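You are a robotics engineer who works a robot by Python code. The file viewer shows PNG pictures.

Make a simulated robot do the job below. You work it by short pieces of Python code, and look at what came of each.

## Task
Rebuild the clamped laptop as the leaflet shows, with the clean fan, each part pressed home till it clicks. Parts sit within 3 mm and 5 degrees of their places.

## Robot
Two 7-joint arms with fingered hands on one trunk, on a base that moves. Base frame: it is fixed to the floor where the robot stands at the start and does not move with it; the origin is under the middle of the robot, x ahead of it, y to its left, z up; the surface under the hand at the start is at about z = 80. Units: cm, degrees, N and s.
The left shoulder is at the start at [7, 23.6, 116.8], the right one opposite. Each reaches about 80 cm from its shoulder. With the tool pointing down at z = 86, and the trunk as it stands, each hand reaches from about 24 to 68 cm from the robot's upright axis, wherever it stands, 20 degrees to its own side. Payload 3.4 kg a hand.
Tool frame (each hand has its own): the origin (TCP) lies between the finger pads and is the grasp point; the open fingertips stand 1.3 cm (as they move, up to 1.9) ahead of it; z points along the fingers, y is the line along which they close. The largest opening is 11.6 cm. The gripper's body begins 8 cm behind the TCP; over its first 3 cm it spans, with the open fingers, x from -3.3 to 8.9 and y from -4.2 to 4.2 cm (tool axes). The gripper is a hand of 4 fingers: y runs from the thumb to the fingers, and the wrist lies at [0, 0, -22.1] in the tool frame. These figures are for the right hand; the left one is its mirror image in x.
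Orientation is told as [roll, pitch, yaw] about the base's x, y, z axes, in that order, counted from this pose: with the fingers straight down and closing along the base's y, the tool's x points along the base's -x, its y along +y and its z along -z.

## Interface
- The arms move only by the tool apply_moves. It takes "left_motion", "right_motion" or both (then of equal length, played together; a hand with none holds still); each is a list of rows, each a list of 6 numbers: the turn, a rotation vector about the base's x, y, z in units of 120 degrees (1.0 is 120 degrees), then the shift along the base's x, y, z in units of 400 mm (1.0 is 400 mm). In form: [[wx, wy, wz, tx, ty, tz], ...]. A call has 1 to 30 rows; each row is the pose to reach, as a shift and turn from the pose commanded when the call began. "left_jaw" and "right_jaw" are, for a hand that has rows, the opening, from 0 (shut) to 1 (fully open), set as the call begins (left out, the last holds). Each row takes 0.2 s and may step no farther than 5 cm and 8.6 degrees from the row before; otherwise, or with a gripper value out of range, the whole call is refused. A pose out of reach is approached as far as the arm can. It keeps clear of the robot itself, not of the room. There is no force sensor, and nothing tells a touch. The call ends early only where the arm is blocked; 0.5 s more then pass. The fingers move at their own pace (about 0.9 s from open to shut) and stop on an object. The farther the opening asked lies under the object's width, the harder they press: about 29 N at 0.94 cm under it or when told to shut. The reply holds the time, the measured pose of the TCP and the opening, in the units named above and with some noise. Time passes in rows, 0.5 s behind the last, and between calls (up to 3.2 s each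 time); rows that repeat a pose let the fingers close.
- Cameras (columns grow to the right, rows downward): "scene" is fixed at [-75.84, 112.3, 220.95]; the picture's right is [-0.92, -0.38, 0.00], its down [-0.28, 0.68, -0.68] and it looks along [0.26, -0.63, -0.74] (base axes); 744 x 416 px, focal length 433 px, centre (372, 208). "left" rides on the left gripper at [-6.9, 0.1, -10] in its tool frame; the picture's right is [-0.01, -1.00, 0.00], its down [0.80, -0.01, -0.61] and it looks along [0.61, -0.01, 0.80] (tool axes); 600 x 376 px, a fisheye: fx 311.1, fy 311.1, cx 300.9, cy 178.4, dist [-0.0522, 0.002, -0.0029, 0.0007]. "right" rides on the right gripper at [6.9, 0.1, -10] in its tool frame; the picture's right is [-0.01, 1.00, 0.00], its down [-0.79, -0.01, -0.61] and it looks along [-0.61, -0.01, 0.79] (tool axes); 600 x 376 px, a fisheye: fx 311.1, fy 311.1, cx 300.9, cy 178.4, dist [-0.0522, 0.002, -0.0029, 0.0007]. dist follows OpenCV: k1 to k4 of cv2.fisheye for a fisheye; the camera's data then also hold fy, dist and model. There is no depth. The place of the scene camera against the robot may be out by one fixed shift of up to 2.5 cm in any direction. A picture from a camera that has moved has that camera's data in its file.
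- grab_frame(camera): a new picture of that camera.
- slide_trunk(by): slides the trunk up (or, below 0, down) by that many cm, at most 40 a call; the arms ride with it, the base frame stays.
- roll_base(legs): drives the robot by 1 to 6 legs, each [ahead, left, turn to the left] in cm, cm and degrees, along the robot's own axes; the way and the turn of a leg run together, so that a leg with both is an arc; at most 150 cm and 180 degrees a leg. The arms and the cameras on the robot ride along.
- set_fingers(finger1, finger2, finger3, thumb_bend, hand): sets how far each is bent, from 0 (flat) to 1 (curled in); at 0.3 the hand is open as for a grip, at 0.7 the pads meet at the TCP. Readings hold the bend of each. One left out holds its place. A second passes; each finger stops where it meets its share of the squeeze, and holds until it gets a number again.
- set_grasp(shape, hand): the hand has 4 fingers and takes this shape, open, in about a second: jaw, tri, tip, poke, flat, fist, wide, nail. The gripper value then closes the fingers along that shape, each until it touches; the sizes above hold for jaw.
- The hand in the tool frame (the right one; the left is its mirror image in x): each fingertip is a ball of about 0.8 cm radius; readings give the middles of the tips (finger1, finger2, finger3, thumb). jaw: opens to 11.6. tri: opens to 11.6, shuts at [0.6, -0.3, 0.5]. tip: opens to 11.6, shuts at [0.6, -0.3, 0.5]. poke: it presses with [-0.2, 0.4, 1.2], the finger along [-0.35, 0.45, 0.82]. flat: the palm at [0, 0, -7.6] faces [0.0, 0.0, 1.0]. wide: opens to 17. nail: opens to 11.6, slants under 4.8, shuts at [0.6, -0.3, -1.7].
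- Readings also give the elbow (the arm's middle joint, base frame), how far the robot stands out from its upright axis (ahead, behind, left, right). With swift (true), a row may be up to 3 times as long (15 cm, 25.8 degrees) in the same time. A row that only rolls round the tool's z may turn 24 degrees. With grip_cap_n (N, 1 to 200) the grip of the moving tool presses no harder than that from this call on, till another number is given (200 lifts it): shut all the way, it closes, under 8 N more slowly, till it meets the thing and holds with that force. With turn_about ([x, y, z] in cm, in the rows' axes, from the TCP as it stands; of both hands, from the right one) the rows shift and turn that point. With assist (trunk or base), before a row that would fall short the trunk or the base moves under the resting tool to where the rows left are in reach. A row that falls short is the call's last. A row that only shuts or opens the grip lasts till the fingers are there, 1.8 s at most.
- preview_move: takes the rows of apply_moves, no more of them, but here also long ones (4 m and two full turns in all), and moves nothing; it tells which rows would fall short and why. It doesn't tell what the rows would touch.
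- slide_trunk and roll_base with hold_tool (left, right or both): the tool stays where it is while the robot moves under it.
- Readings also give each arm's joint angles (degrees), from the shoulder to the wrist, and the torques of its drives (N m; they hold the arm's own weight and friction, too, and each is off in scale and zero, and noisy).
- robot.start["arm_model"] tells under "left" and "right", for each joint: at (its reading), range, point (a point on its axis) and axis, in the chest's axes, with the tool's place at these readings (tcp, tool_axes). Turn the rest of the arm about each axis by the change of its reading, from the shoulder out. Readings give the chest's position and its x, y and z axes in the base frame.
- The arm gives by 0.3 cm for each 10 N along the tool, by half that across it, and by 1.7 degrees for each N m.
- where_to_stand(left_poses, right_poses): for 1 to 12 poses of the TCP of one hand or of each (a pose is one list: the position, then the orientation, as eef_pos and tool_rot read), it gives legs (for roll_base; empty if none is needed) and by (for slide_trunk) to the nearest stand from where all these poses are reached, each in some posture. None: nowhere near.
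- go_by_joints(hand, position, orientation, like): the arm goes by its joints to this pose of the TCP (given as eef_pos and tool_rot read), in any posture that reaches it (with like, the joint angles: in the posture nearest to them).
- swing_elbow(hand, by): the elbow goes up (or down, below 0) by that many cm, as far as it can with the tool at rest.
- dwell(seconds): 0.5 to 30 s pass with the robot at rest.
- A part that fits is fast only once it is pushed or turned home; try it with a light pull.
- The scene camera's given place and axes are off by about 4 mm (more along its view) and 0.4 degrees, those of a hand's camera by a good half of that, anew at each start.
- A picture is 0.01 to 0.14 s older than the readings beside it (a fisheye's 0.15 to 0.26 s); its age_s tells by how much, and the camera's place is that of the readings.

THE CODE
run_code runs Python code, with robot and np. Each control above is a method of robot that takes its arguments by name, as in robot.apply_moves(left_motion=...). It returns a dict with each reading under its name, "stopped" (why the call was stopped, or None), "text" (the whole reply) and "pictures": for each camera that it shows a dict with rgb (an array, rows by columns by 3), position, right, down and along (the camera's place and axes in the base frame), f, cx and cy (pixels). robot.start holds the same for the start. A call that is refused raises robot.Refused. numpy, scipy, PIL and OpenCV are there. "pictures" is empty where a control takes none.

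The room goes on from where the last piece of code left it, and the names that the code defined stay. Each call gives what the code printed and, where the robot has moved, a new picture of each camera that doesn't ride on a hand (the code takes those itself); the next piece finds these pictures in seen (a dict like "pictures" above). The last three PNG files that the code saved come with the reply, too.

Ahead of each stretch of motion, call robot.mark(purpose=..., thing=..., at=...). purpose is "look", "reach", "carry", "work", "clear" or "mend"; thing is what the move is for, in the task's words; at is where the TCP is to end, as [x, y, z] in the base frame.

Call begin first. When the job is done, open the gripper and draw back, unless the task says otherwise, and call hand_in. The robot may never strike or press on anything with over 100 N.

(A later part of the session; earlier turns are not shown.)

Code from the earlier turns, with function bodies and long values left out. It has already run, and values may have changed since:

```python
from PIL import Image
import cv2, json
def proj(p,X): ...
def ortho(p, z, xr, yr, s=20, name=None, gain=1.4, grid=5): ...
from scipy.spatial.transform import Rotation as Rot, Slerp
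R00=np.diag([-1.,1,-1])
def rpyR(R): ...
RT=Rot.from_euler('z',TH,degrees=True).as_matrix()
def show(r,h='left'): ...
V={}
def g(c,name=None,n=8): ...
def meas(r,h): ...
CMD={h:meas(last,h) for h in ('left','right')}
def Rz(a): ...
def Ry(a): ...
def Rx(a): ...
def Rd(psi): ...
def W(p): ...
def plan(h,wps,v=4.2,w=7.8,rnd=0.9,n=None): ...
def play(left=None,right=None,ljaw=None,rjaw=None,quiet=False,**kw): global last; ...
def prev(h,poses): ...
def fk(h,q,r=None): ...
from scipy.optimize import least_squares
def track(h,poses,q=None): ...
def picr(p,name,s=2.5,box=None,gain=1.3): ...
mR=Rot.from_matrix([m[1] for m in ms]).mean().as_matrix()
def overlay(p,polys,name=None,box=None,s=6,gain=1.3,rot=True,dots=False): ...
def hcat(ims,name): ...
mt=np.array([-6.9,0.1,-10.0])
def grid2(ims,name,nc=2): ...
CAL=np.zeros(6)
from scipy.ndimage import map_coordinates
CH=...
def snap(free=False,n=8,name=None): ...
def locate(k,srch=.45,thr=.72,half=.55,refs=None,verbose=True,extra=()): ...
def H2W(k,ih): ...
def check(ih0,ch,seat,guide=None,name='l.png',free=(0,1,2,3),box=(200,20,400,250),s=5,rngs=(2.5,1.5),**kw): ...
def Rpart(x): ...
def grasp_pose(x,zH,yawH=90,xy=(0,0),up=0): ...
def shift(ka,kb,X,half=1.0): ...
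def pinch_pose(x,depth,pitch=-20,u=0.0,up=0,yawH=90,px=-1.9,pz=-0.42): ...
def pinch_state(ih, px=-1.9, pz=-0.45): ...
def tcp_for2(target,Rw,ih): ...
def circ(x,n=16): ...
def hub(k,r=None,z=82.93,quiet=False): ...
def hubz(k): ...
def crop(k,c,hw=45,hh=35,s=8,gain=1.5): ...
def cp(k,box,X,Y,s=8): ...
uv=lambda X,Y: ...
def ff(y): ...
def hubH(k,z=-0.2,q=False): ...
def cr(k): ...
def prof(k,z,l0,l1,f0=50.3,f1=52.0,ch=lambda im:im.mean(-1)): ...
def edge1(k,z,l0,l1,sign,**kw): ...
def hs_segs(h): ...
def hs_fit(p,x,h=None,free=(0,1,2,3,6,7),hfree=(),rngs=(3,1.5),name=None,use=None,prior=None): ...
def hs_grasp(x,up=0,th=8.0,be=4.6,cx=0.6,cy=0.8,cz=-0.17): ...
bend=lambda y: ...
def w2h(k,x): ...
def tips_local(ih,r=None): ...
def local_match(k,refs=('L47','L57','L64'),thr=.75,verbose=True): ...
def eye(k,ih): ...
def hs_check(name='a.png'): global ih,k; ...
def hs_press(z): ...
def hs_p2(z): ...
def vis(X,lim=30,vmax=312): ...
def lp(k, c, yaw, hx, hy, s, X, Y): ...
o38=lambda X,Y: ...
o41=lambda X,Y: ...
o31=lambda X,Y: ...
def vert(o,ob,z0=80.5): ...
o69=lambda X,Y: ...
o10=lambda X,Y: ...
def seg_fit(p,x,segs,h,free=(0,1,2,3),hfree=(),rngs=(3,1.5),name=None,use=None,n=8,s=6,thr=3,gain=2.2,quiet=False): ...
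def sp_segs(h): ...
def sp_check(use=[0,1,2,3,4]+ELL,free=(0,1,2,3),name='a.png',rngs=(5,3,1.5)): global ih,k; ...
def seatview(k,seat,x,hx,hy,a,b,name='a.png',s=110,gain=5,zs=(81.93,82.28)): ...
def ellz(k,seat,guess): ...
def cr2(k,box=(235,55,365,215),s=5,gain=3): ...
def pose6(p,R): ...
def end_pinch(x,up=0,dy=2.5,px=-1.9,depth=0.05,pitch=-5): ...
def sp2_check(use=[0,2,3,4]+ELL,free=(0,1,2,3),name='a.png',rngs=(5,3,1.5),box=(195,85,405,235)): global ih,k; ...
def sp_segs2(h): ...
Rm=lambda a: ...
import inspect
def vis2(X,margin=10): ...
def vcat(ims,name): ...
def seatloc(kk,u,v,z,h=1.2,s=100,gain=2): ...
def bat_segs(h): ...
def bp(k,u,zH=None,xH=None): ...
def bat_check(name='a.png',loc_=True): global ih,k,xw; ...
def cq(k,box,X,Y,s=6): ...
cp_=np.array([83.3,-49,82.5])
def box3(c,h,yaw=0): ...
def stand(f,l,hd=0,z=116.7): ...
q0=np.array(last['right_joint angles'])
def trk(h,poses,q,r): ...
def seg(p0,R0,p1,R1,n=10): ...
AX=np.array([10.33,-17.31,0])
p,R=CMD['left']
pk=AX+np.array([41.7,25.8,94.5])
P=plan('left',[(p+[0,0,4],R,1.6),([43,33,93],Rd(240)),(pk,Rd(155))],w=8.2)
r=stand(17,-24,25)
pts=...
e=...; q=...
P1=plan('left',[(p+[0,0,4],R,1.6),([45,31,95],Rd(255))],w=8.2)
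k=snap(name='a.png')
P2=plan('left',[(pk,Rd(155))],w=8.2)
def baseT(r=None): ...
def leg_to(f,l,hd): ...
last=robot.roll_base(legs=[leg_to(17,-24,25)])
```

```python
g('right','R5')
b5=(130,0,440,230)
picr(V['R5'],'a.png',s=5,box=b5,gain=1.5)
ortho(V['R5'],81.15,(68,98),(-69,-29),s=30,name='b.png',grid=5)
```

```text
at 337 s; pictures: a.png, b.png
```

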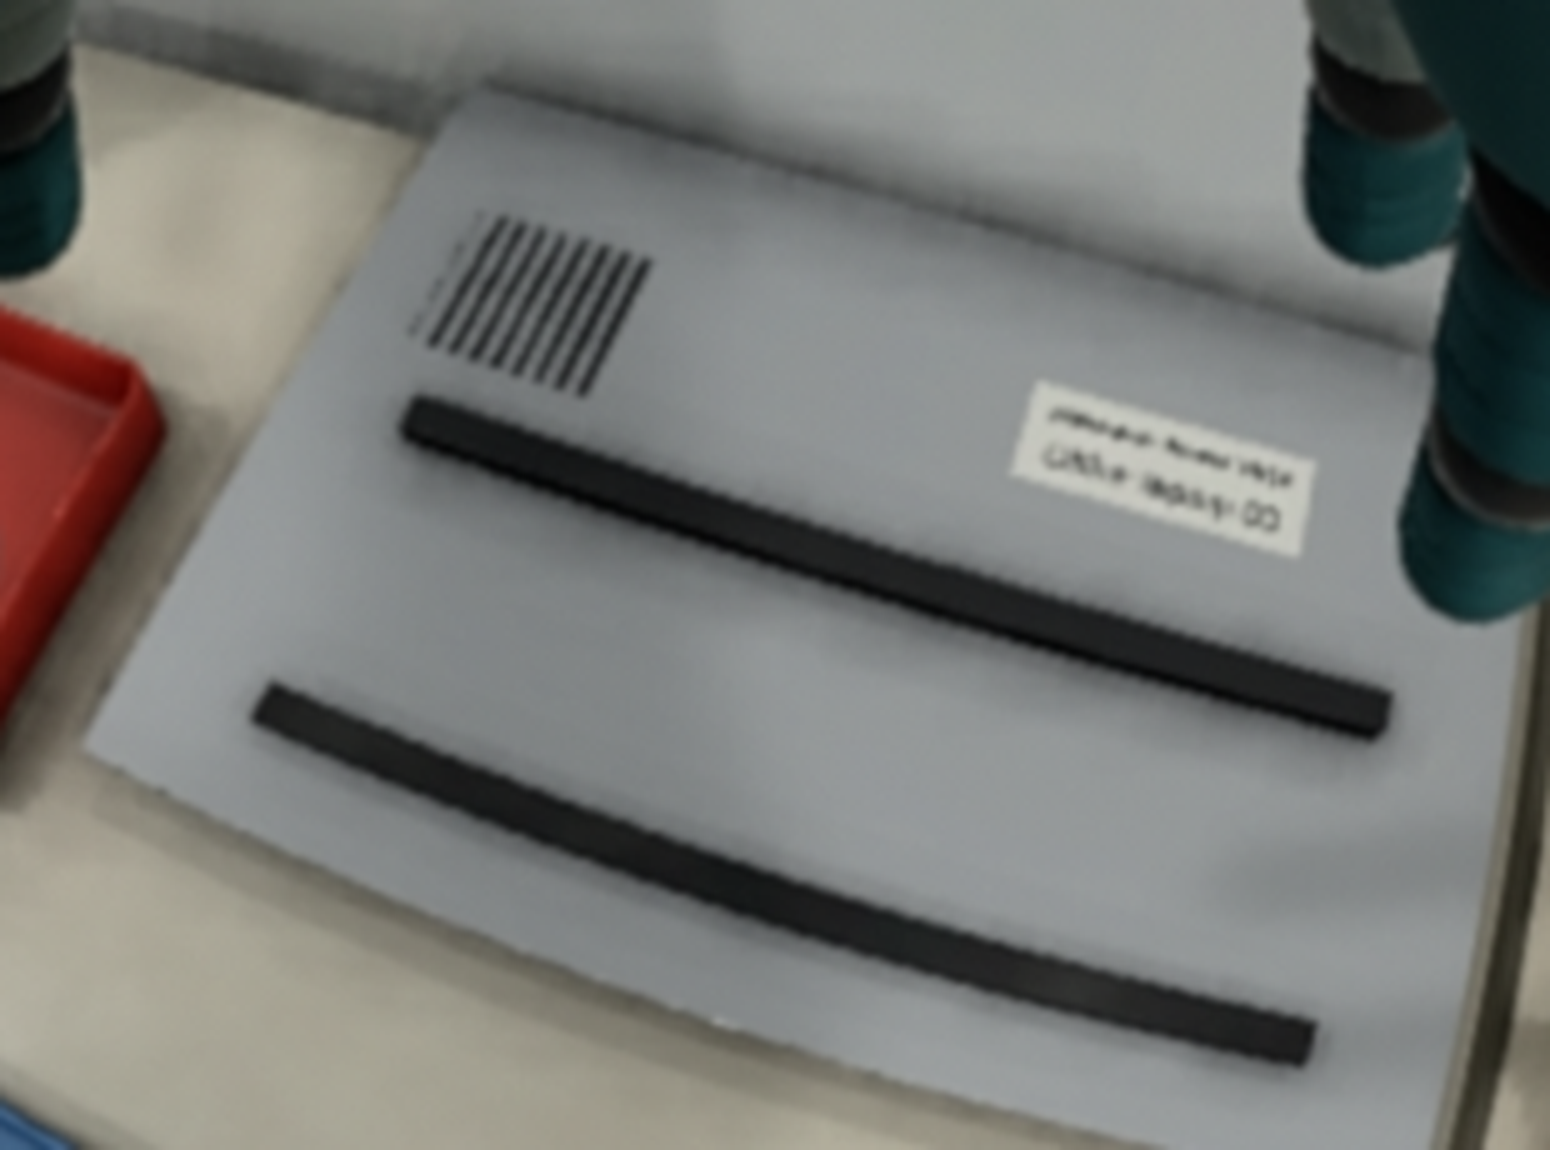

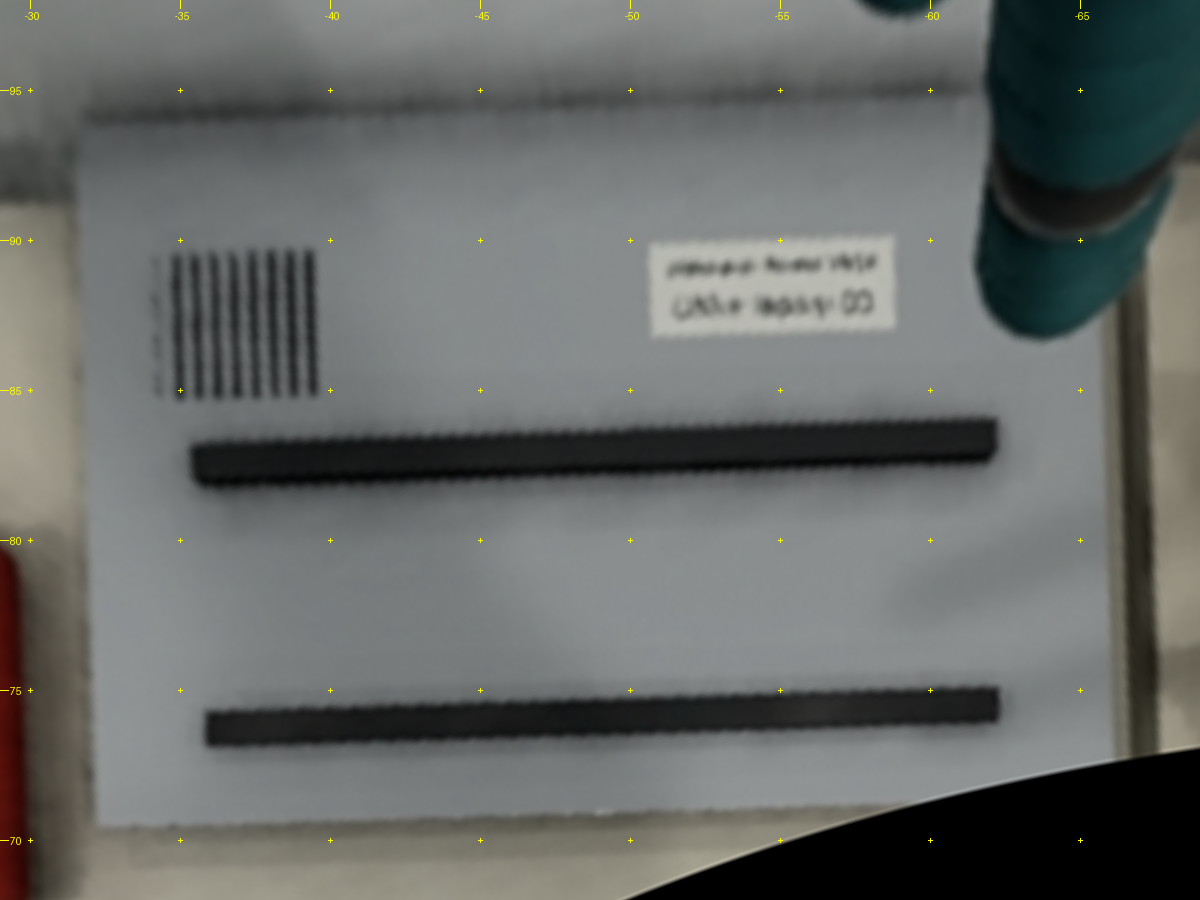

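```python
hv=np.array([82.75,-48.95,86.3])
P=plan('right',[([82,-48.9,92],Rd(88)),(hv,Rd(91.8),2.0)],w=8.0)
print(len(P),track('right',P));prev('right',P)
```

```text
13 (array([  79.8,   64.5,  -91.5,   66.4,   90.3,  -78.5, -156.6]), np.float64(0.0))
every row is in reach
right fingertips at the last pose, as now bent (base frame): [[86.4, -31.2, 85.7], [85.4, -27.6, 85.7], [98.1, -24.0, 85.7], [99.1, -27.6, 85.7]]
at 337 s; pictures: scene
```

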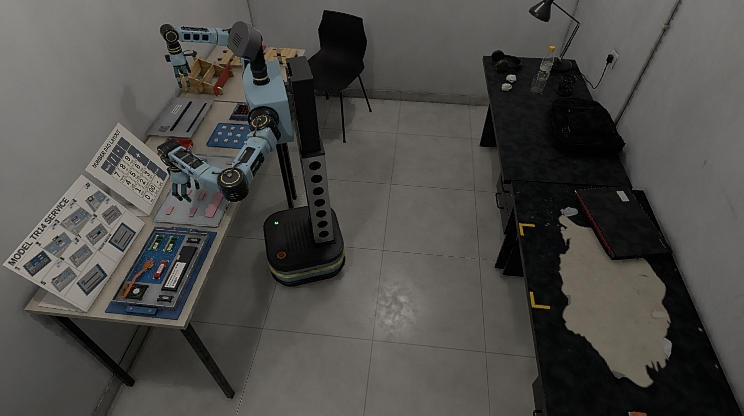

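```python
play(right=P+[P[-1]]*2,rjaw=.27)
g('right','R6');picr(V['R6'],'a.png')
```

```text
t 340.0 stopped None | posT [ 82.79 -49.22  86.19] rpyT [-0.2 -0.3 91.5] w 3.17
  q [80.8, 65.8, -92.4, 67.9, 90.7, -78.3, -156.2] tq [11.63, 0.9, 5.97, -0.38, -0.14, 0.09, 0.02] tips [[1.94, 2.39, 0.42], [-1.91, 2.42, 0.35], [-1.88, -2.45, 0.36], [1.9, -2.29, 0.41]]
  err [ 0.04 -0.27 -0.11] [ 0.3 -0.2 -0.3]
at 340 s; pictures: scene, a.png
```

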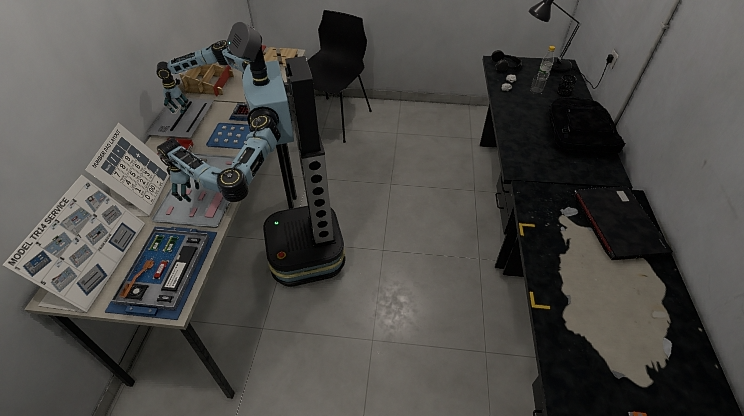

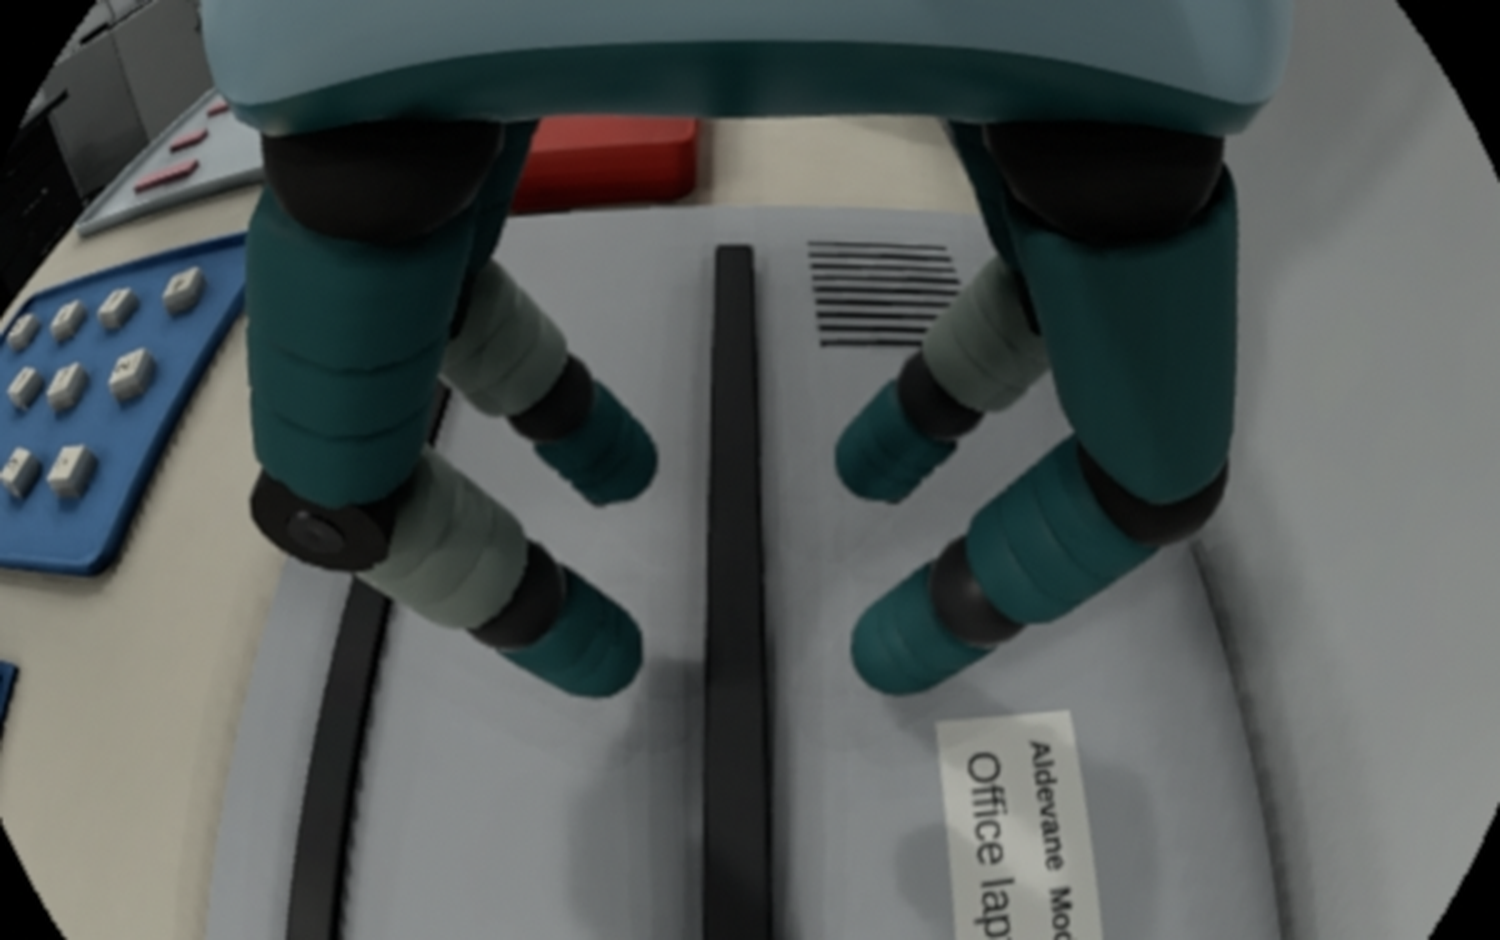

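```python
def toolT(r,h='right'): return meas(r,h)
# nominal mount of the right camera
mtR=np.array([6.9,.1,-10.])
def mount_of(p,pose):
    t,R=pose;Rc=np.stack([p['right'],p['down'],p['along']],1);return R.T@(p['position']-t),R.T@Rc
m6=mount_of(V['R6'],meas(last,'right'));print(np.round(m6[0],2),np.round(m6[1].T,3))
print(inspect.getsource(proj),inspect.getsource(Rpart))
CH['bluish']=lambda a:(a[...,2].astype(float)-a[...,0])*2
def fmask(rgb,d=5):
    a=rgb.astype(float);m=((a[...,1]-a[...,0]>9)&(a[...,1]>1.25*a[...,0])&(a[...,2]<1.35*a[...,1])).astype(np.uint8)
    m|=((a[...,1]-a[...,0]>2.5)&(a[...,1]-a[...,2]>1.5)&(a[...,1]<135)&(a[...,1]>30)).astype(np.uint8)&cv2.dilate(m,np.ones((61,61),np.uint8))
    m=cv2.morphologyEx(m,cv2.MORPH_OPEN,np.ones((3,3),np.uint8))
    m=cv2.morphologyEx(m,cv2.MORPH_CLOSE,cv2.getStructuringElement(cv2.MORPH_ELLIPSE,(35,35)))
    m[a.sum(2)<6]=1;m[322:]=1
    return cv2.dilate(m,cv2.getStructuringElement(cv2.MORPH_ELLIPSE,(2*d+1,2*d+1)))>0
ims=[]
for kk in ('R1','R4','R5','R6'):
    a=V[kk]['rgb'].copy();m=fmask(a);a[m]=a[m]*.5+[120,0,0];ims.append(Image.fromarray(a.astype(np.uint8)).rotate(180))
grid2(ims,'a.png')
```

```text
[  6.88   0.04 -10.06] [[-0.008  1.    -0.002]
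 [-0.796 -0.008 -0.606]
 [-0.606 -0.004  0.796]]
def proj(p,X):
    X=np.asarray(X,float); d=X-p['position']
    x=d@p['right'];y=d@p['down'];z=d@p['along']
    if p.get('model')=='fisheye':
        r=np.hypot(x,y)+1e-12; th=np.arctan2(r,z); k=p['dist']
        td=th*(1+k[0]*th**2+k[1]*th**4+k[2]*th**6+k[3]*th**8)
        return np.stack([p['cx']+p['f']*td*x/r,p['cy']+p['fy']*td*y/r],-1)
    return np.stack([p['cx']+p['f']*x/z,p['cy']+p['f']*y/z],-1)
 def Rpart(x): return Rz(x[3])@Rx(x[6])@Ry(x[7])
at 340 s; pictures: a.png
```

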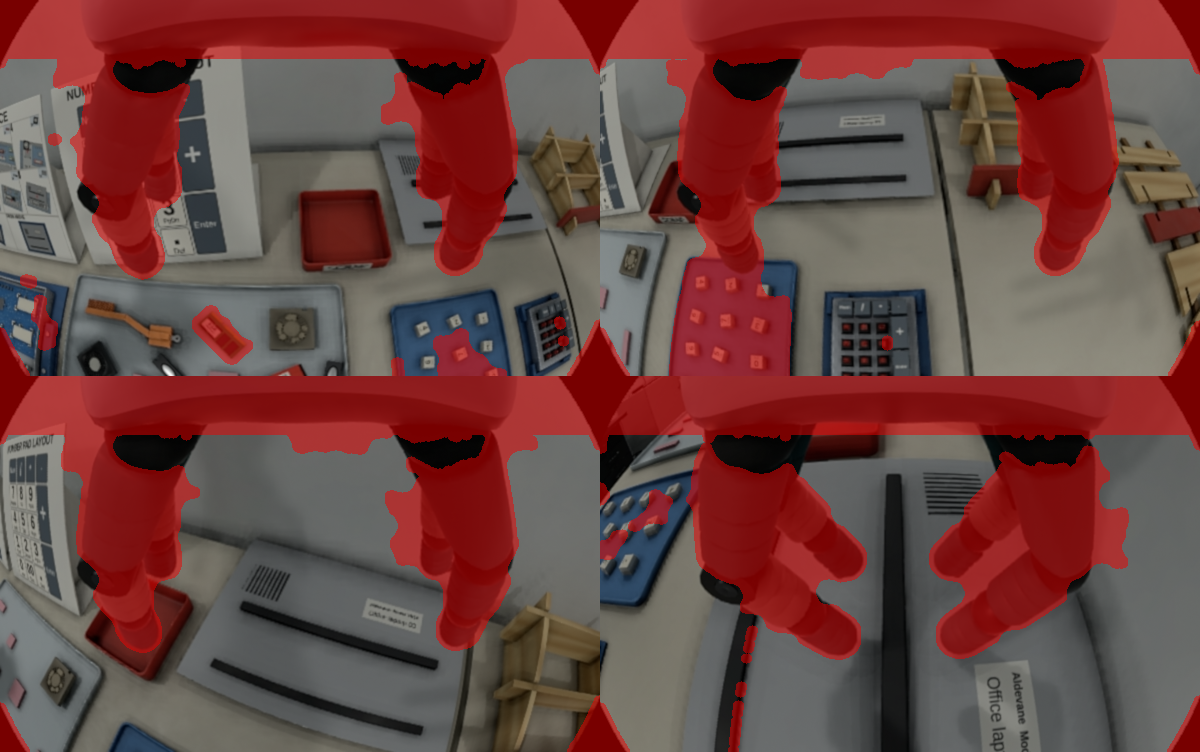

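```python
mRR=np.array([[-.01,1,0],[-.79,-.01,-.61],[-.61,-.01,.79]]).T
mRR=Rot.from_matrix(m6[1]).as_matrix()   # refined below with more readings
def camR(k,cal,dv):
    p=V[k];Rc=Rot.from_matrix(np.stack([p['right'],p['down'],p['along']],1)).as_matrix();R=Rc@mRR.T;t=p['position']-R@mtR
    t=t+dv[:3];R=Rot.from_rotvec(np.radians(dv[3:])).as_matrix()@R
    q=dict(p);q['position']=t+R@(mtR+cal[:3]);q['right'],q['down'],q['along']=(R@Rot.from_rotvec(np.radians(cal[3:])).as_matrix()@mRR).T
    return q
def cov_segs(h,c):
    A,B,rb=h['A'],h['B'],h['rb'];S=[]
    O=[0,0,0]
    S+=[([-A,-B+.5,0],[-A,B-.5,0],O,'bluish',30),([A,-B+.5,0],[A,B-.5,0],O,'bright',30),([-A+.5,B,0],[A-3,B,0],O,'bluish',20),([-A+.5,-B,0],[A-3,-B,0],O,'bluish',20)]
    for u0,u1,hh in ((h['r0'],h['r1'],h['rh']),(h['s0'],h['s1'],h['sh'])):
        C=[(u0+u1)/2,0,hh/2]
        z0=0 if c[0]<u0 else hh;z1=0 if c[0]>u1 else hh;z2=0 if c[1]>rb else hh;z3=0 if c[1]<-rb else hh
        S+=[([u0,-rb+.6,z0],[u0,rb-.6,z0],[C[0]+1,0,z0],'dark',40),([u1,-rb+.6,z1],[u1,rb-.6,z1],[C[0]-1,0,z1],'dark',40),
            ([u0+.3,rb,z2],[u1-.3,rb,z2],[C[0],0,z2],'dark',4),([u0+.3,-rb,z3],[u1-.3,-rb,z3],[C[0],0,z3],'dark',4)]
    u0,u1,v0,v1=h['l0'],h['l1'],h['v0'],h['v1'];C=[(u0+u1)/2,(v0+v1)/2,0]
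    S+=[([u0,v0+.3,0],[u0,v1-.3,0],C,'bright',12),([u1,v0+.3,0],[u1,v1-.3,0],C,'bright',12),([u0+.3,v0,0],[u1-.3,v0,0],C,'bright',8),([u0+.3,v1,0],[u1-.3,v1,0],C,'bright',8)]
    return S
CV=dict(A=11.7,B=16.9,rb=13.2,r0=-.55,r1=.55,rh=.7,s0=-9.2,s1=-8.1,sh=.3,l0=4.2,l1=7.3,v0=-9.9,v1=-1.85)
def TX(x,P): return x[:3]+np.array(P,float)@Rpart(x).T
def find_edges(p,x,S,rng,mask=None,use=None,thr=3):
    E=[];IM={}
    for j,(A,B,Cc,ch,n) in enumerate(S):
        if use is not None and j not in use:continue
        if ch not in IM:IM[ch]=cv2.GaussianBlur(CH[ch](p['rgb']).astype(np.float32),(0,0),.5)
        A,B=np.array(A,float),np.array(B,float)
        for t in np.linspace(0,1,n):
            X=TX(x,A*(1-t)+B*t)
            if (X-p['position'])@p['along']<1:continue
            u=proj(p,X);d=proj(p,TX(x,A*(1-t-.01)+B*(t+.01)))-u;d/=np.linalg.norm(d);nn=np.array([-d[1],d[0]])
            if not(4<u[0]<595 and 4<u[1]<371):continue
            if mask is not None and mask[int(u[1]),int(u[0])]:continue
            dirv=np.array(Cc,float)-(A+B)/2;e=(B-A)/np.linalg.norm(B-A);dirv-=e*(dirv@e);dirv/=np.linalg.norm(dirv)
            if nn@(u-proj(p,TX(x,A*(1-t)+B*t+.2*dirv)))<0:nn=-nn
            ss=np.arange(-rng-.5,rng+.51,.1);pts=u+ss[:,None]*nn;v=map_coordinates(IM[ch],[pts[:,1],pts[:,0]],order=1,mode='nearest');gr=v[:-10]-v[10:]
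            i=np.argmax(gr)
            if gr[i]>thr and 0<i<len(gr)-1:
                w=np.clip(gr-.6*gr[i],0,None)*(abs(np.arange(len(gr))-i)<14);s_=(w@ss[5:-5])/w.sum()
                E.append((j,t,u+s_*nn,nn))
    return E
def resid(p,x,S,E):
    if not E:return np.zeros(0)
    X=TX(x,[np.array(S[j][0])*(1-t)+np.array(S[j][1])*t for j,t,_,_ in E]);return ((proj(p,X)-np.array([e[2] for e in E]))*np.array([e[3] for e in E])).sum(1)
def cloc(p,x): return Rpart(x).T@(p['position']-x[:3])
def cov_draw(p,x,h,name=None,box=(0,0,600,376),s=2.5,gain=1.5):
    return overlay(p,[TX(x,np.linspace(s_[0],s_[1],20)) for s_ in cov_segs(h,cloc(p,x))],name,box=box,s=s,gain=gain)
CALR=np.zeros(6);DVR={};MK={}
xc=np.array([82.65,-48.95,81.15,1.8,0,0,0,0.])
def joint(views,hfree,rngs=(5,3,2),xfree=(0,1,2,3,6,7)):
    global xc,CV,CALR
    xfree=list(xfree)
    for kk in views:
        DVR.setdefault(kk,np.zeros(6))
        if kk not in MK:MK[kk]=fmask(V[kk]['rgb'])
    for rng in rngs:
        cs={kk:cloc(camR(kk,CALR,DVR[kk]),xc) for kk in views}
        EE={kk:find_edges(camR(kk,CALR,DVR[kk]),xc,cov_segs(CV,cs[kk]),rng,MK[kk]) for kk in views}
        def un(y):
            x=xc.copy();x[xfree]=y[:len(xfree)];i=len(xfree);h=dict(CV);h.update(zip(hfree,y[i:i+len(hfree)]));i+=len(hfree)
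            return x,h,y[i:i+6],{kk:y[i+6+6*j:i+12+6*j] for j,kk in enumerate(views)}
        def f(y):
            x,h,cal,dv=un(y);r=[cal[:3]/.2,cal[3:]/.25,x[6:8]/.3]
            for kk in views:
                r+=[dv[kk][:3]/.06,dv[kk][3:]/.1]
                e=resid(camR(kk,cal,dv[kk]),x,cov_segs(h,cs[kk]),EE[kk])/.5;r.append(np.sign(e)*np.sqrt(np.log1p(e**2)))
            return np.concatenate(r)
        so=least_squares(f,np.r_[xc[xfree],[CV[n] for n in hfree],CALR,np.concatenate([DVR[kk] for kk in views])],max_nfev=25)
        xc,CV,CALR,dv=un(so.x);DVR.update(dv)
    print('x',np.round(xc,2).tolist(),{n:round(float(v),2) for n,v in CV.items()},'cal',np.round(CALR,2))
    for kk in views:
        e=resid(camR(kk,CALR,DVR[kk]),xc,cov_segs(CV,cs[kk]),EE[kk]);print(kk,len(e),round(np.median(abs(e)),2),np.round(DVR[kk],2))
joint(['R1','R2','R4','R5','R6'],list(CV.keys()))
cov_draw(camR('R6',CALR,DVR['R6']),xc,CV,'a.png');cov_draw(camR('R5',CALR,DVR['R5']),xc,CV,'b.png',box=b5,s=4.5)
```

```text
x [82.4, -48.82, 81.8, 1.88, 0.0, 0.0, -0.15, 0.03] {'A': 11.6, 'B': 16.75, 'rb': 12.98, 'r0': -0.39, 'r1': 0.8, 'rh': 0.66, 's0': -8.89, 's1': -7.73, 'sh': 0.15, 'l0': 4.14, 'l1': 7.14, 'v0': -9.99, 'v1': -2.0} cal [-0.05 -0.14  0.   -0.26 -0.12 -0.2 ]
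R1 121 0.13 [ 0.   -0.01 -0.01  0.04 -0.06  0.02]
R2 308 0.16 [-0.04 -0.02  0.   -0.02  0.01 -0.09]
R4 237 0.18 [ 0.    0.07 -0.04  0.07 -0.02  0.1 ]
R5 297 0.11 [ 0.05 -0.06  0.09 -0.1   0.01  0.01]
R6 124 0.23 [-0.02  0.01 -0.05 -0.    0.05 -0.01]
at 340 s; pictures: a.png, b.png
```

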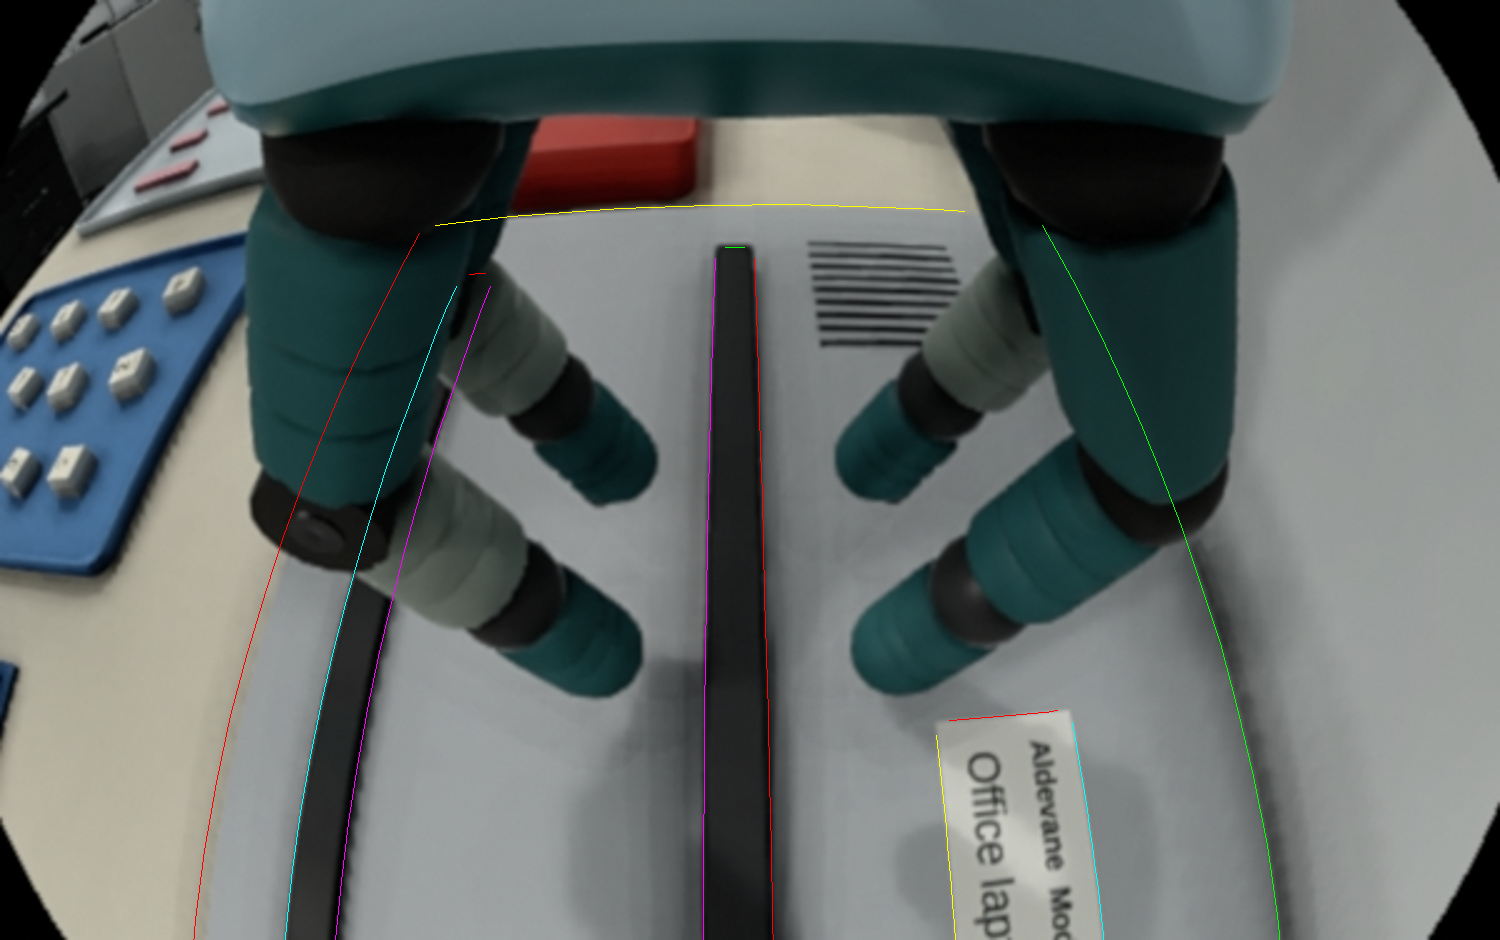

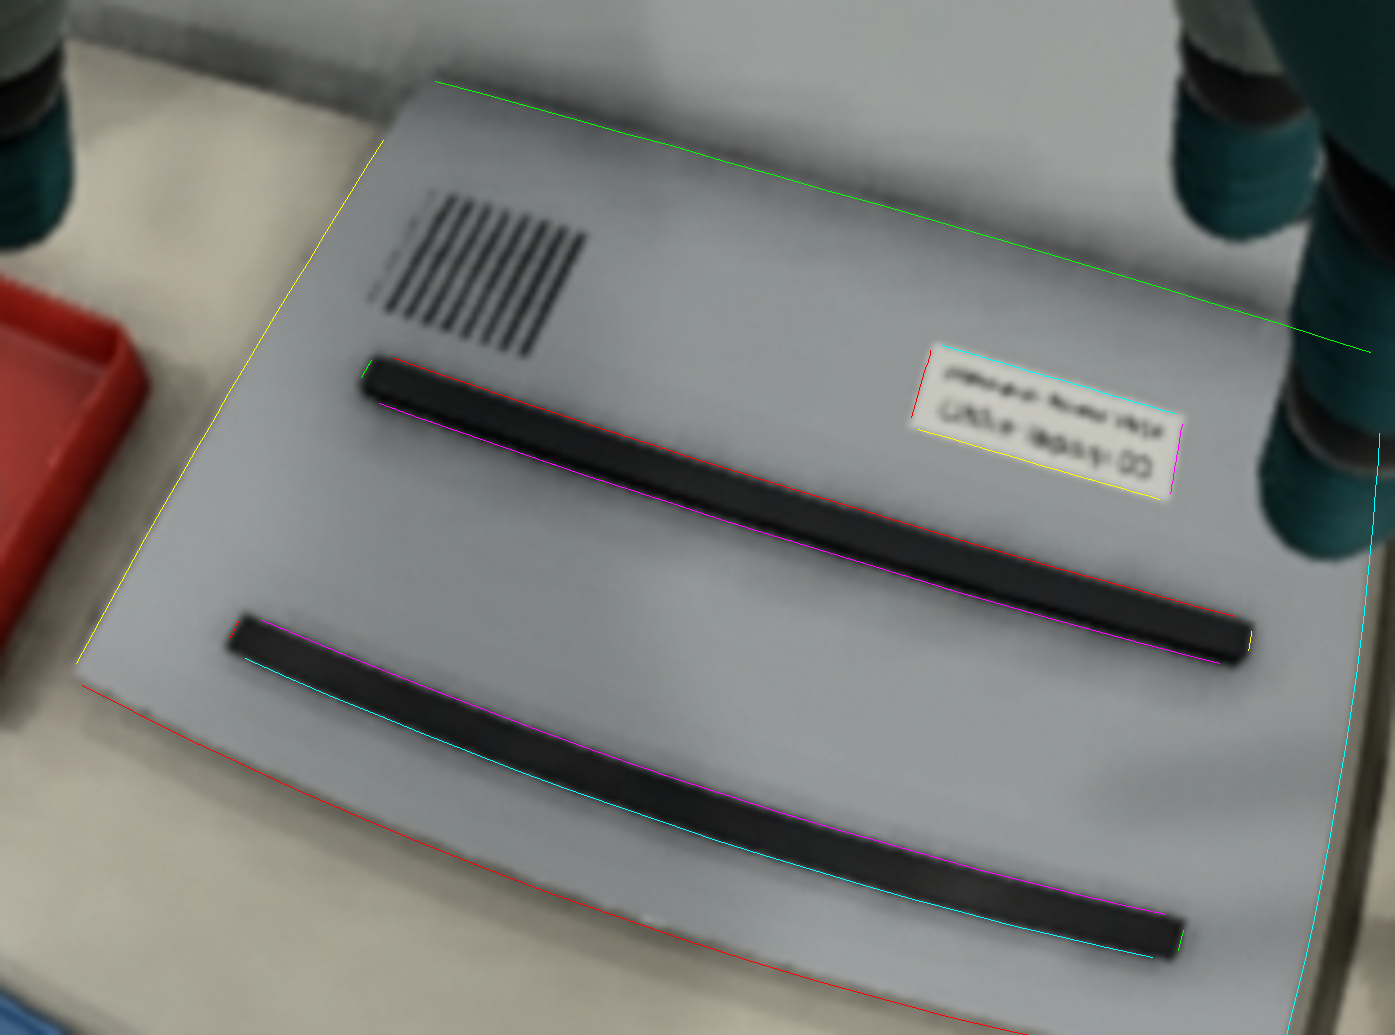

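```python
def toolcam2(p,t,Rm):
    q=dict(p);q['position']=np.array(t,float);q['right'],q['down'],q['along']=Rm.T;return q
def ball_pts(p,T,r=.8,a0=-75,a1=35,n=12):
    out=[]
    for c in T:
        d=c-p['position'];D=np.linalg.norm(d);d/=D
        e1=np.array([0,-np.sign(c[1]),0.]);e1-=d*(e1@d);e1/=np.linalg.norm(e1);e2=np.cross(d,e1)
        if e2[2]>0:e2=-e2
        for a in np.radians(np.linspace(a0,a1,n)):
            out.append((c,c-d*r*r/D+r*np.sqrt(1-r*r/D/D)*(np.cos(a)*e1+np.sin(a)*e2)))
    return out
def ball_fit(items,m_t,m_R,cal0,free=(0,1,2),name=None):
    cal=np.array(cal0,float);free=list(free)
    mk=lambda kk,cal:toolcam2(V[kk],m_t+cal[:3],Rot.from_rotvec(np.radians(cal[3:])).as_matrix()@m_R)
    for rng in (6,3,2):
        E={}
        for kk,T in items:
            p=mk(kk,cal);im=cv2.GaussianBlur(p['rgb'][...,0].astype(np.float32),(0,0),.5);E[kk]=[]
            for i,(c,X) in enumerate(ball_pts(p,np.array(T))):
                u=proj(p,X);nn=u-proj(p,c);nn/=np.linalg.norm(nn);ss=np.arange(-rng-.5,rng+.51,.1);pts=u+ss[:,None]*nn
                v=map_coordinates(im,[pts[:,1],pts[:,0]],order=1);gr=v[10:]-v[:-10];j=np.argmax(gr)
                if gr[j]>12 and 0<j<len(gr)-1:
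                    w=np.clip(gr-.6*gr[j],0,None)*(abs(np.arange(len(gr))-j)<14);E[kk].append((i,u+(w@ss[5:-5])/w.sum()*nn,nn))
        def f(y):
            c=cal.copy();c[free]=y;r=[]
            for kk,T in items:
                p=mk(kk,c);B=ball_pts(p,np.array(T));r+=[(proj(p,B[i][1])-u)@nn for i,u,nn in E[kk]]
            return np.array(r)
        so=least_squares(f,cal[free],loss='cauchy',f_scale=.8);cal[free]=so.x
    print(np.round(cal,2),len(so.fun),round(np.median(abs(so.fun)),2))
    if name:hcat([overlay(mk(kk,cal),[np.array([b[1] for b in ball_pts(mk(kk,cal),np.array(T))])],None,box=(130,80,470,230),s=3,dots=True) for kk,T in items],name)
    return cal
def ideal(y,z=.45):return [[1.9,y,z],[-1.9,y,z],[-1.9,-y,z],[1.9,-y,z]]
ball_fit([('R6',ideal(2.38)),('R5',ideal(6.6,.48))],mtR,mRR,CALR,name='a.png')
ball_fit([('R6',ideal(2.38))],mtR,mRR,CALR)
print('left CAL',np.round(CAL,2))
ball_fit([('L152',ideal(3.69)),('L153',ideal(4.1))],mt,mR,CAL,name='b.png')
ball_fit([('L134',ideal(3.5)),('L149',ideal(3.68))],mt,mR,CAL)
```

```text
[ 0.09 -0.13 -0.08 -0.26 -0.12 -0.2 ] 95 0.39
[ 0.14 -0.13 -0.18 -0.26 -0.12 -0.2 ] 48 0.23
left CAL [-0.03 -0.02 -0.36  0.11  0.25 -0.11]
[-0.03 -0.03 -0.28  0.11  0.25 -0.11] 51 0.37
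[ 0.   -0.   -0.24  0.11  0.25 -0.11] 68 0.55
at 340 s; pictures: none, as the robot has not moved
```

```python
src=inspect.getsource(joint).replace("cal[:3]/.2","(cal[:3]-CP)/.05").replace("x[6:8]/.3]","x[6:8]/.3,[(h['r0']+h['r1'])/.002]]").replace("rng,MK[kk])","rng,MK[kk],use=USE.get(kk))")
CP=np.array([.11,-.13,-.23]);USE={kk:list(range(1,16)) for kk in ('R1','R2','R4','R5')}
exec(src)
xc[:3]+=Rz(1.88)@np.array([.2,0,.2])
for n in ('r0','r1','s0','s1','l0','l1'):CV[n]-=.2
CV['A']=11.48;CALR[:3]=CP
joint(['R1','R2','R4','R5','R6'],list(CV.keys()),rngs=(3,2))
cov_draw(camR('R6',CALR,DVR['R6']),xc,CV,'a.png')
```

```text
x [82.61, -48.86, 82.0, 1.9, 0.0, 0.0, -0.1, 0.18] {'A': 11.46, 'B': 16.78, 'rb': 13.01, 'r0': -0.6, 'r1': 0.6, 'rh': 0.65, 's0': -9.14, 's1': -7.95, 'sh': 0.1, 'l0': 3.95, 'l1': 6.97, 'v0': -10.02, 'v1': -2.01} cal [ 0.07 -0.15 -0.23 -0.24 -0.19 -0.19]
R1 101 0.13 [ 0.02 -0.01 -0.01  0.07 -0.05  0.05]
R2 280 0.14 [-0.05 -0.03 -0.   -0.02  0.01 -0.1 ]
R4 216 0.16 [-0.01  0.05 -0.04  0.06 -0.02  0.07]
R5 276 0.09 [ 0.07 -0.05  0.09 -0.11 -0.02  0.01]
R6 133 0.2 [-0.04  0.04 -0.04 -0.04  0.05  0.02]
at 340 s; pictures: a.png
```

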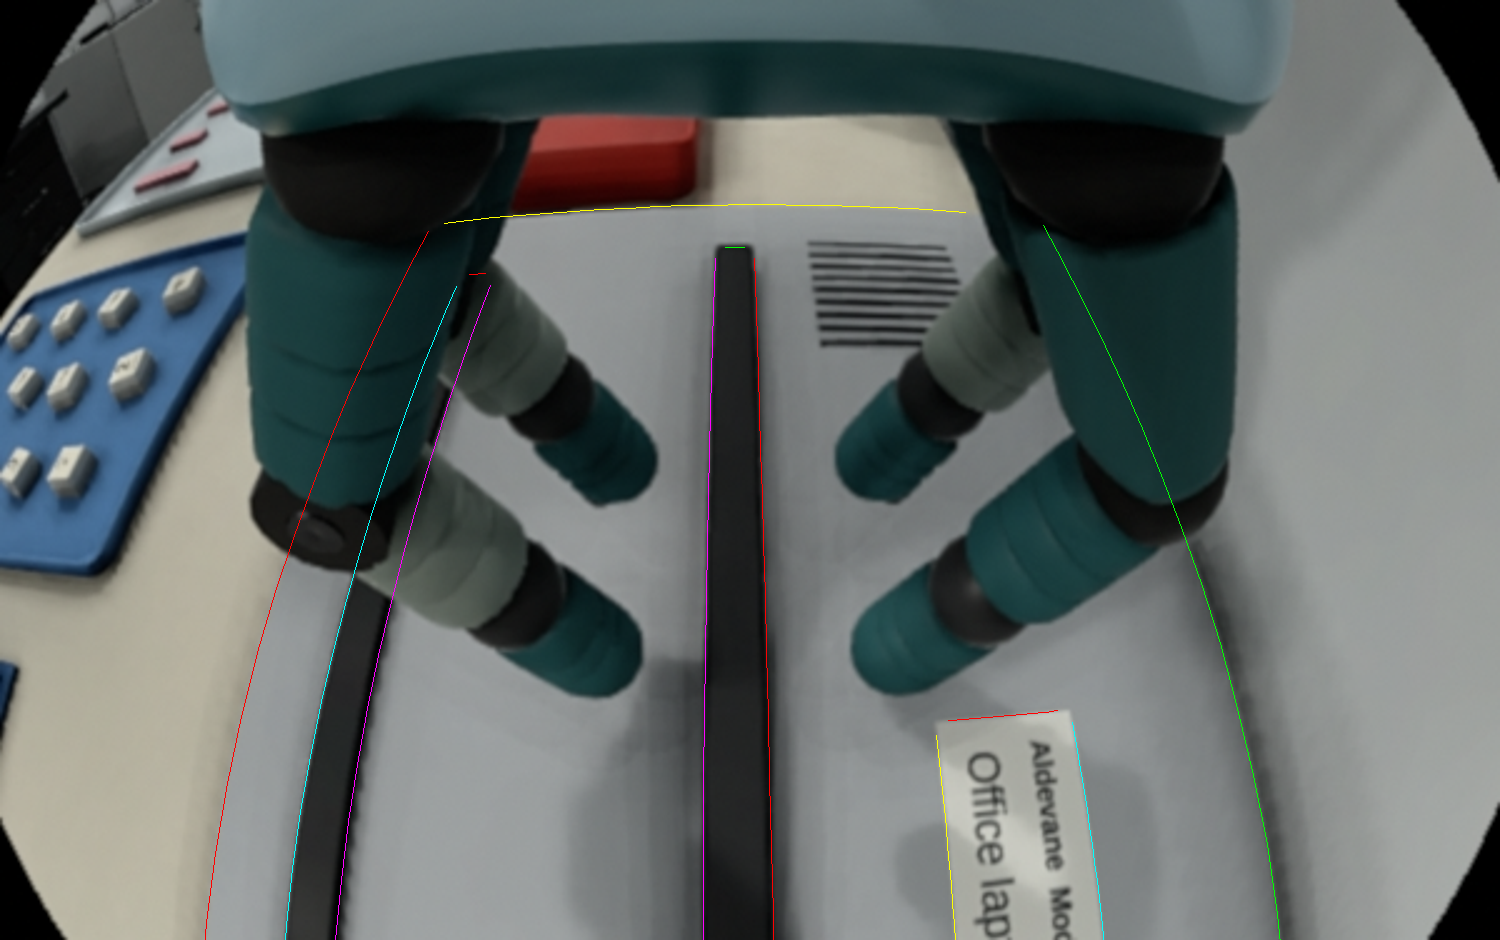

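```python
NR=[7]
def camRH(k):
    q=toolcam2(V[k],mtR+CALR[:3],Rot.from_rotvec(np.radians(CALR[3:])).as_matrix()@mRR)
    for a in ('position','right','down','along'):q[a]=R00@q[a]
    return q
def poseR(k):
    p=V[k];Rc=Rot.from_matrix(np.stack([p['right'],p['down'],p['along']],1)).as_matrix();R=Rc@mRR.T;return p['position']-R@mtR,R
def comp(t,RH,x):
    e=Rot.from_matrix(RH@Rpart(x)).as_euler('ZXY',degrees=True);return np.r_[t+RH@x[:3],e[0],0,0,e[1],e[2]]
def cov_fit(p,x,mask=None,free=(0,1,2,3,6,7),rngs=(5,3,2),use=None):
    x=np.array(x,float);free=list(free)
    for rng in rngs:
        S=cov_segs(CV,cloc(p,x));E=find_edges(p,x,S,rng,mask,use)
        def f(y):
            z=x.copy();z[free]=y;return resid(p,z,S,E)
        so=least_squares(f,x[free],loss='cauchy',f_scale=.5);x[free]=so.x
    return x,len(E),round(np.median(abs(so.fun)),2)
def cov_check(guess=None,name='a.png',rngs=(5,3,2),use=None):
    global kr,ihc,xcw
    kr='R%d'%NR[0];NR[0]+=1;g('right',kr);t,R=poseR(kr);RH=R@R00
    if guess is not None: ihc=comp(-RH.T@t,RH.T,guess)
    ihc,n,md=cov_fit(camRH(kr),ihc,fmask(V[kr]['rgb'],3),rngs=rngs,use=use)
    xcw=comp(t,RH,ihc)
    T=np.array(last['right_fingertips'])*[-1,1,-1]
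    print(kr,'tcp',np.round(t,2),np.round(rpyR(R),1),'-cmd',np.round(t-CMD['right'][0],2));print(' in hand',np.round(ihc[[0,1,2,3,6,7]],2).tolist(),n,md,'world',np.round(xcw[[0,1,2,3,6,7]],2).tolist())
    print(' tips',np.round((T-ihc[:3])@Rpart(ihc),2).tolist())
    if name:cov_draw(camRH(kr),ihc,CV,name)
t6,R6=poseR('R6');off=t6-CMD['right'][0];print(off,rpyR(R6))
pg=np.array([82.63,-48.86,83.5])-off*.6;Rg=Rz(.2)@Rx(-.15)@Ry(.15)@Rd(91.9)
play(right=plan('right',[(pg,Rg,1.2)],n=4)+[(pg,Rg)],rjaw=.2)
cov_check(xc)
```

```text
[ 0.10070397 -0.24936651 -0.05332479] [-0.2 -0.3 91.5]
t 341.3 stopped None | posT [ 82.59 -48.94  83.48] rpyT [ 0.  -0.1 92. ] w 2.28
  q [77.5, 64.4, -92.6, 66.3, 90.8, -74.9, -156.9] tq [11.44, 2.38, 5.64, -0.08, -0.19, 0.08, 0.09] tips [[1.97, 2.02, 0.44], [-1.96, 1.9, 0.31], [-1.83, -1.99, 0.44], [1.91, -1.94, 0.55]]
  err [ 0.02 -0.23 -0.05] [ 0.3 -0.1 -0.1]
R7 tcp [ 82.72 -48.93  83.45] [-0.1 -0.2 92. ] -cmd [ 0.15 -0.22 -0.08]
 in hand [0.15, 0.11, -1.59, -90.08, -0.33, 0.24] 133 0.19 world [82.61, -48.78, 81.87, 1.96, -0.14, 0.16]
 tips [[-1.91, -2.13, 1.13], [-1.8, 1.8, 1.28], [2.09, 1.68, 1.16], [2.05, -2.06, 1.03]]
at 341 s; pictures: scene, a.png
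```

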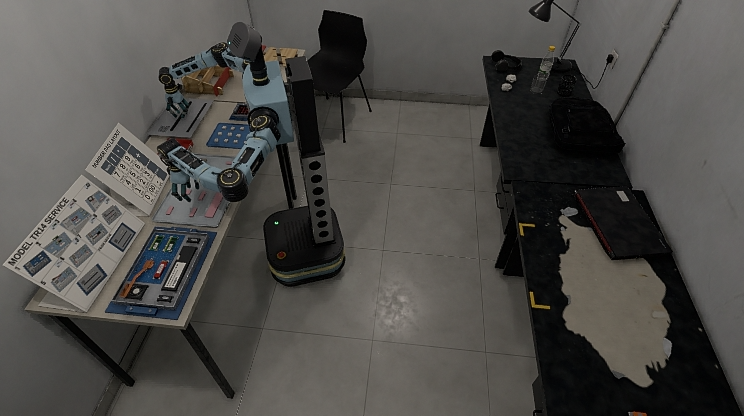

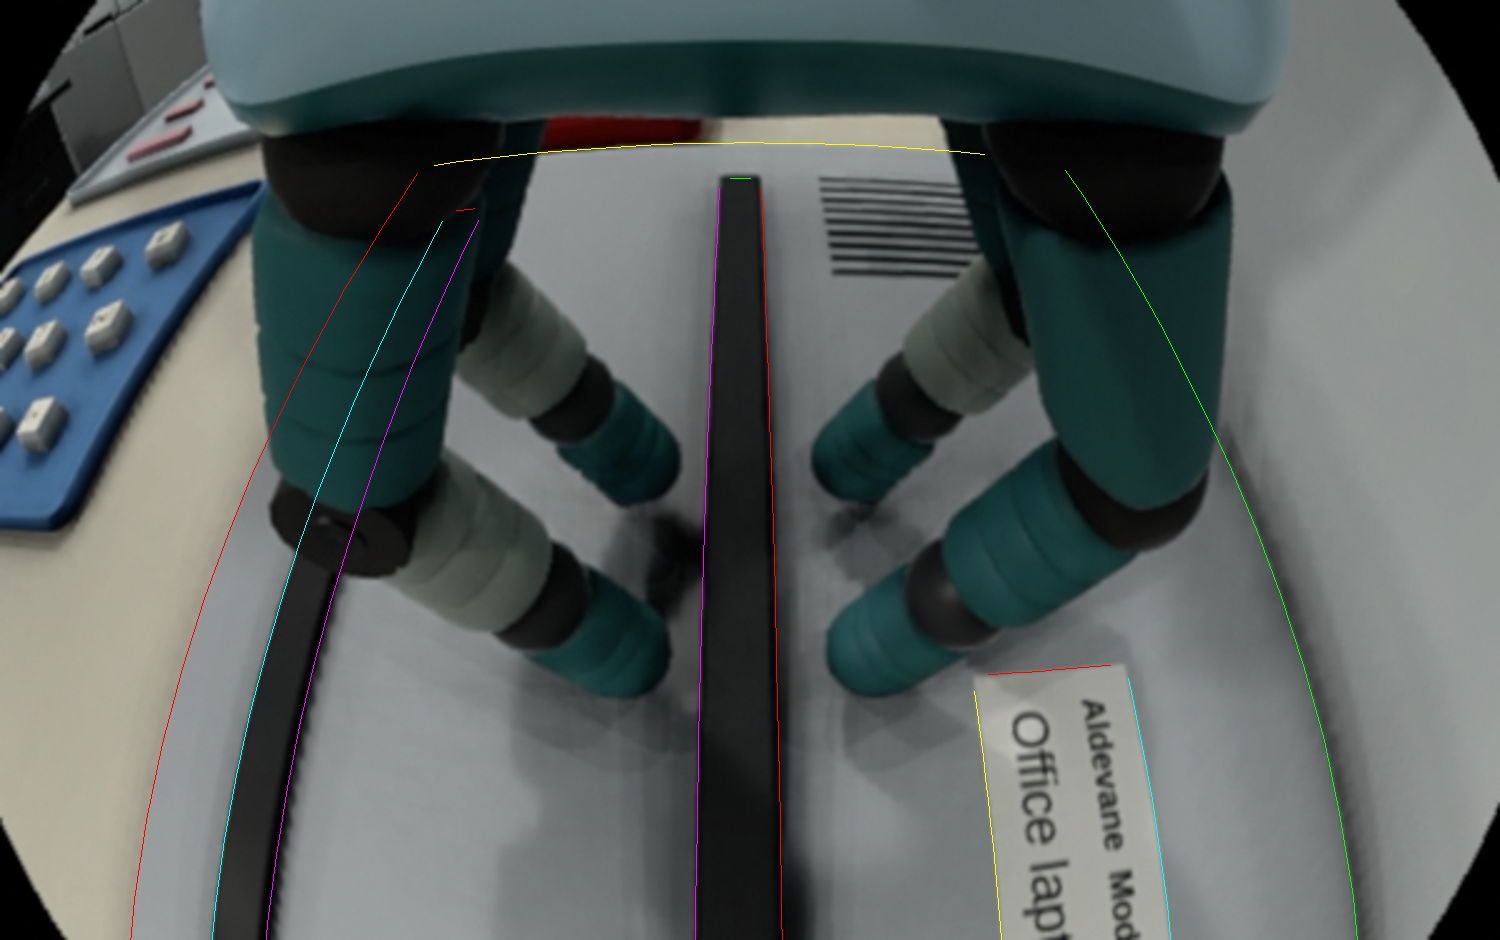

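```python
def nudgeR(d,rot=(0,0,0),n=3,hold=2,about=None,**kw):
    p,R=CMD['right'];d=np.array(d,float);ts=[(1-np.cos(np.pi*(i+1)/n))/2 for i in range(n)]+[1]*hold
    c=p if about is None else np.array(about);rr=lambda t:Rot.from_rotvec(np.radians(rot)*t).as_matrix()
    return play(right=[(c+rr(t)@(p-c)+d*t,rr(t)@R) for t in ts],**kw)
nudgeR([-.05,.08,-.42],n=3,hold=1)
cov_check(xcw,name=None)
```

```text
t 342.4 stopped None | posT [ 82.51 -48.86  83.34] rpyT [-0.1  0.  92. ] w 2.33
  q [77.0, 64.3, -92.7, 66.4, 90.6, -74.3, -156.6] tq [10.56, 1.29, 5.07, -0.31, 0.03, -0.11, 0.04] tips [[1.97, 2.02, 0.44], [-1.87, 1.93, 0.33], [-1.83, -1.99, 0.44], [1.91, -1.94, 0.55]]
  err [-0.01 -0.23  0.23] [ 0.2 -0.2 -0.1]
R8 tcp [ 82.77 -48.94  83.14] [-0.2 -0.1 91.9] -cmd [ 0.25 -0.31  0.03]
 in hand [0.01, -0.02, -1.12, -90.01, 0.15, 0.4] 116 0.21 world [82.79, -48.92, 82.02, 1.89, 0.27, 0.21]
 tips [[-2.04, -1.98, 0.67], [-1.95, 1.86, 0.77], [1.97, 1.82, 0.69], [1.92, -1.92, 0.59]]
at 342 s; pictures: scene
```

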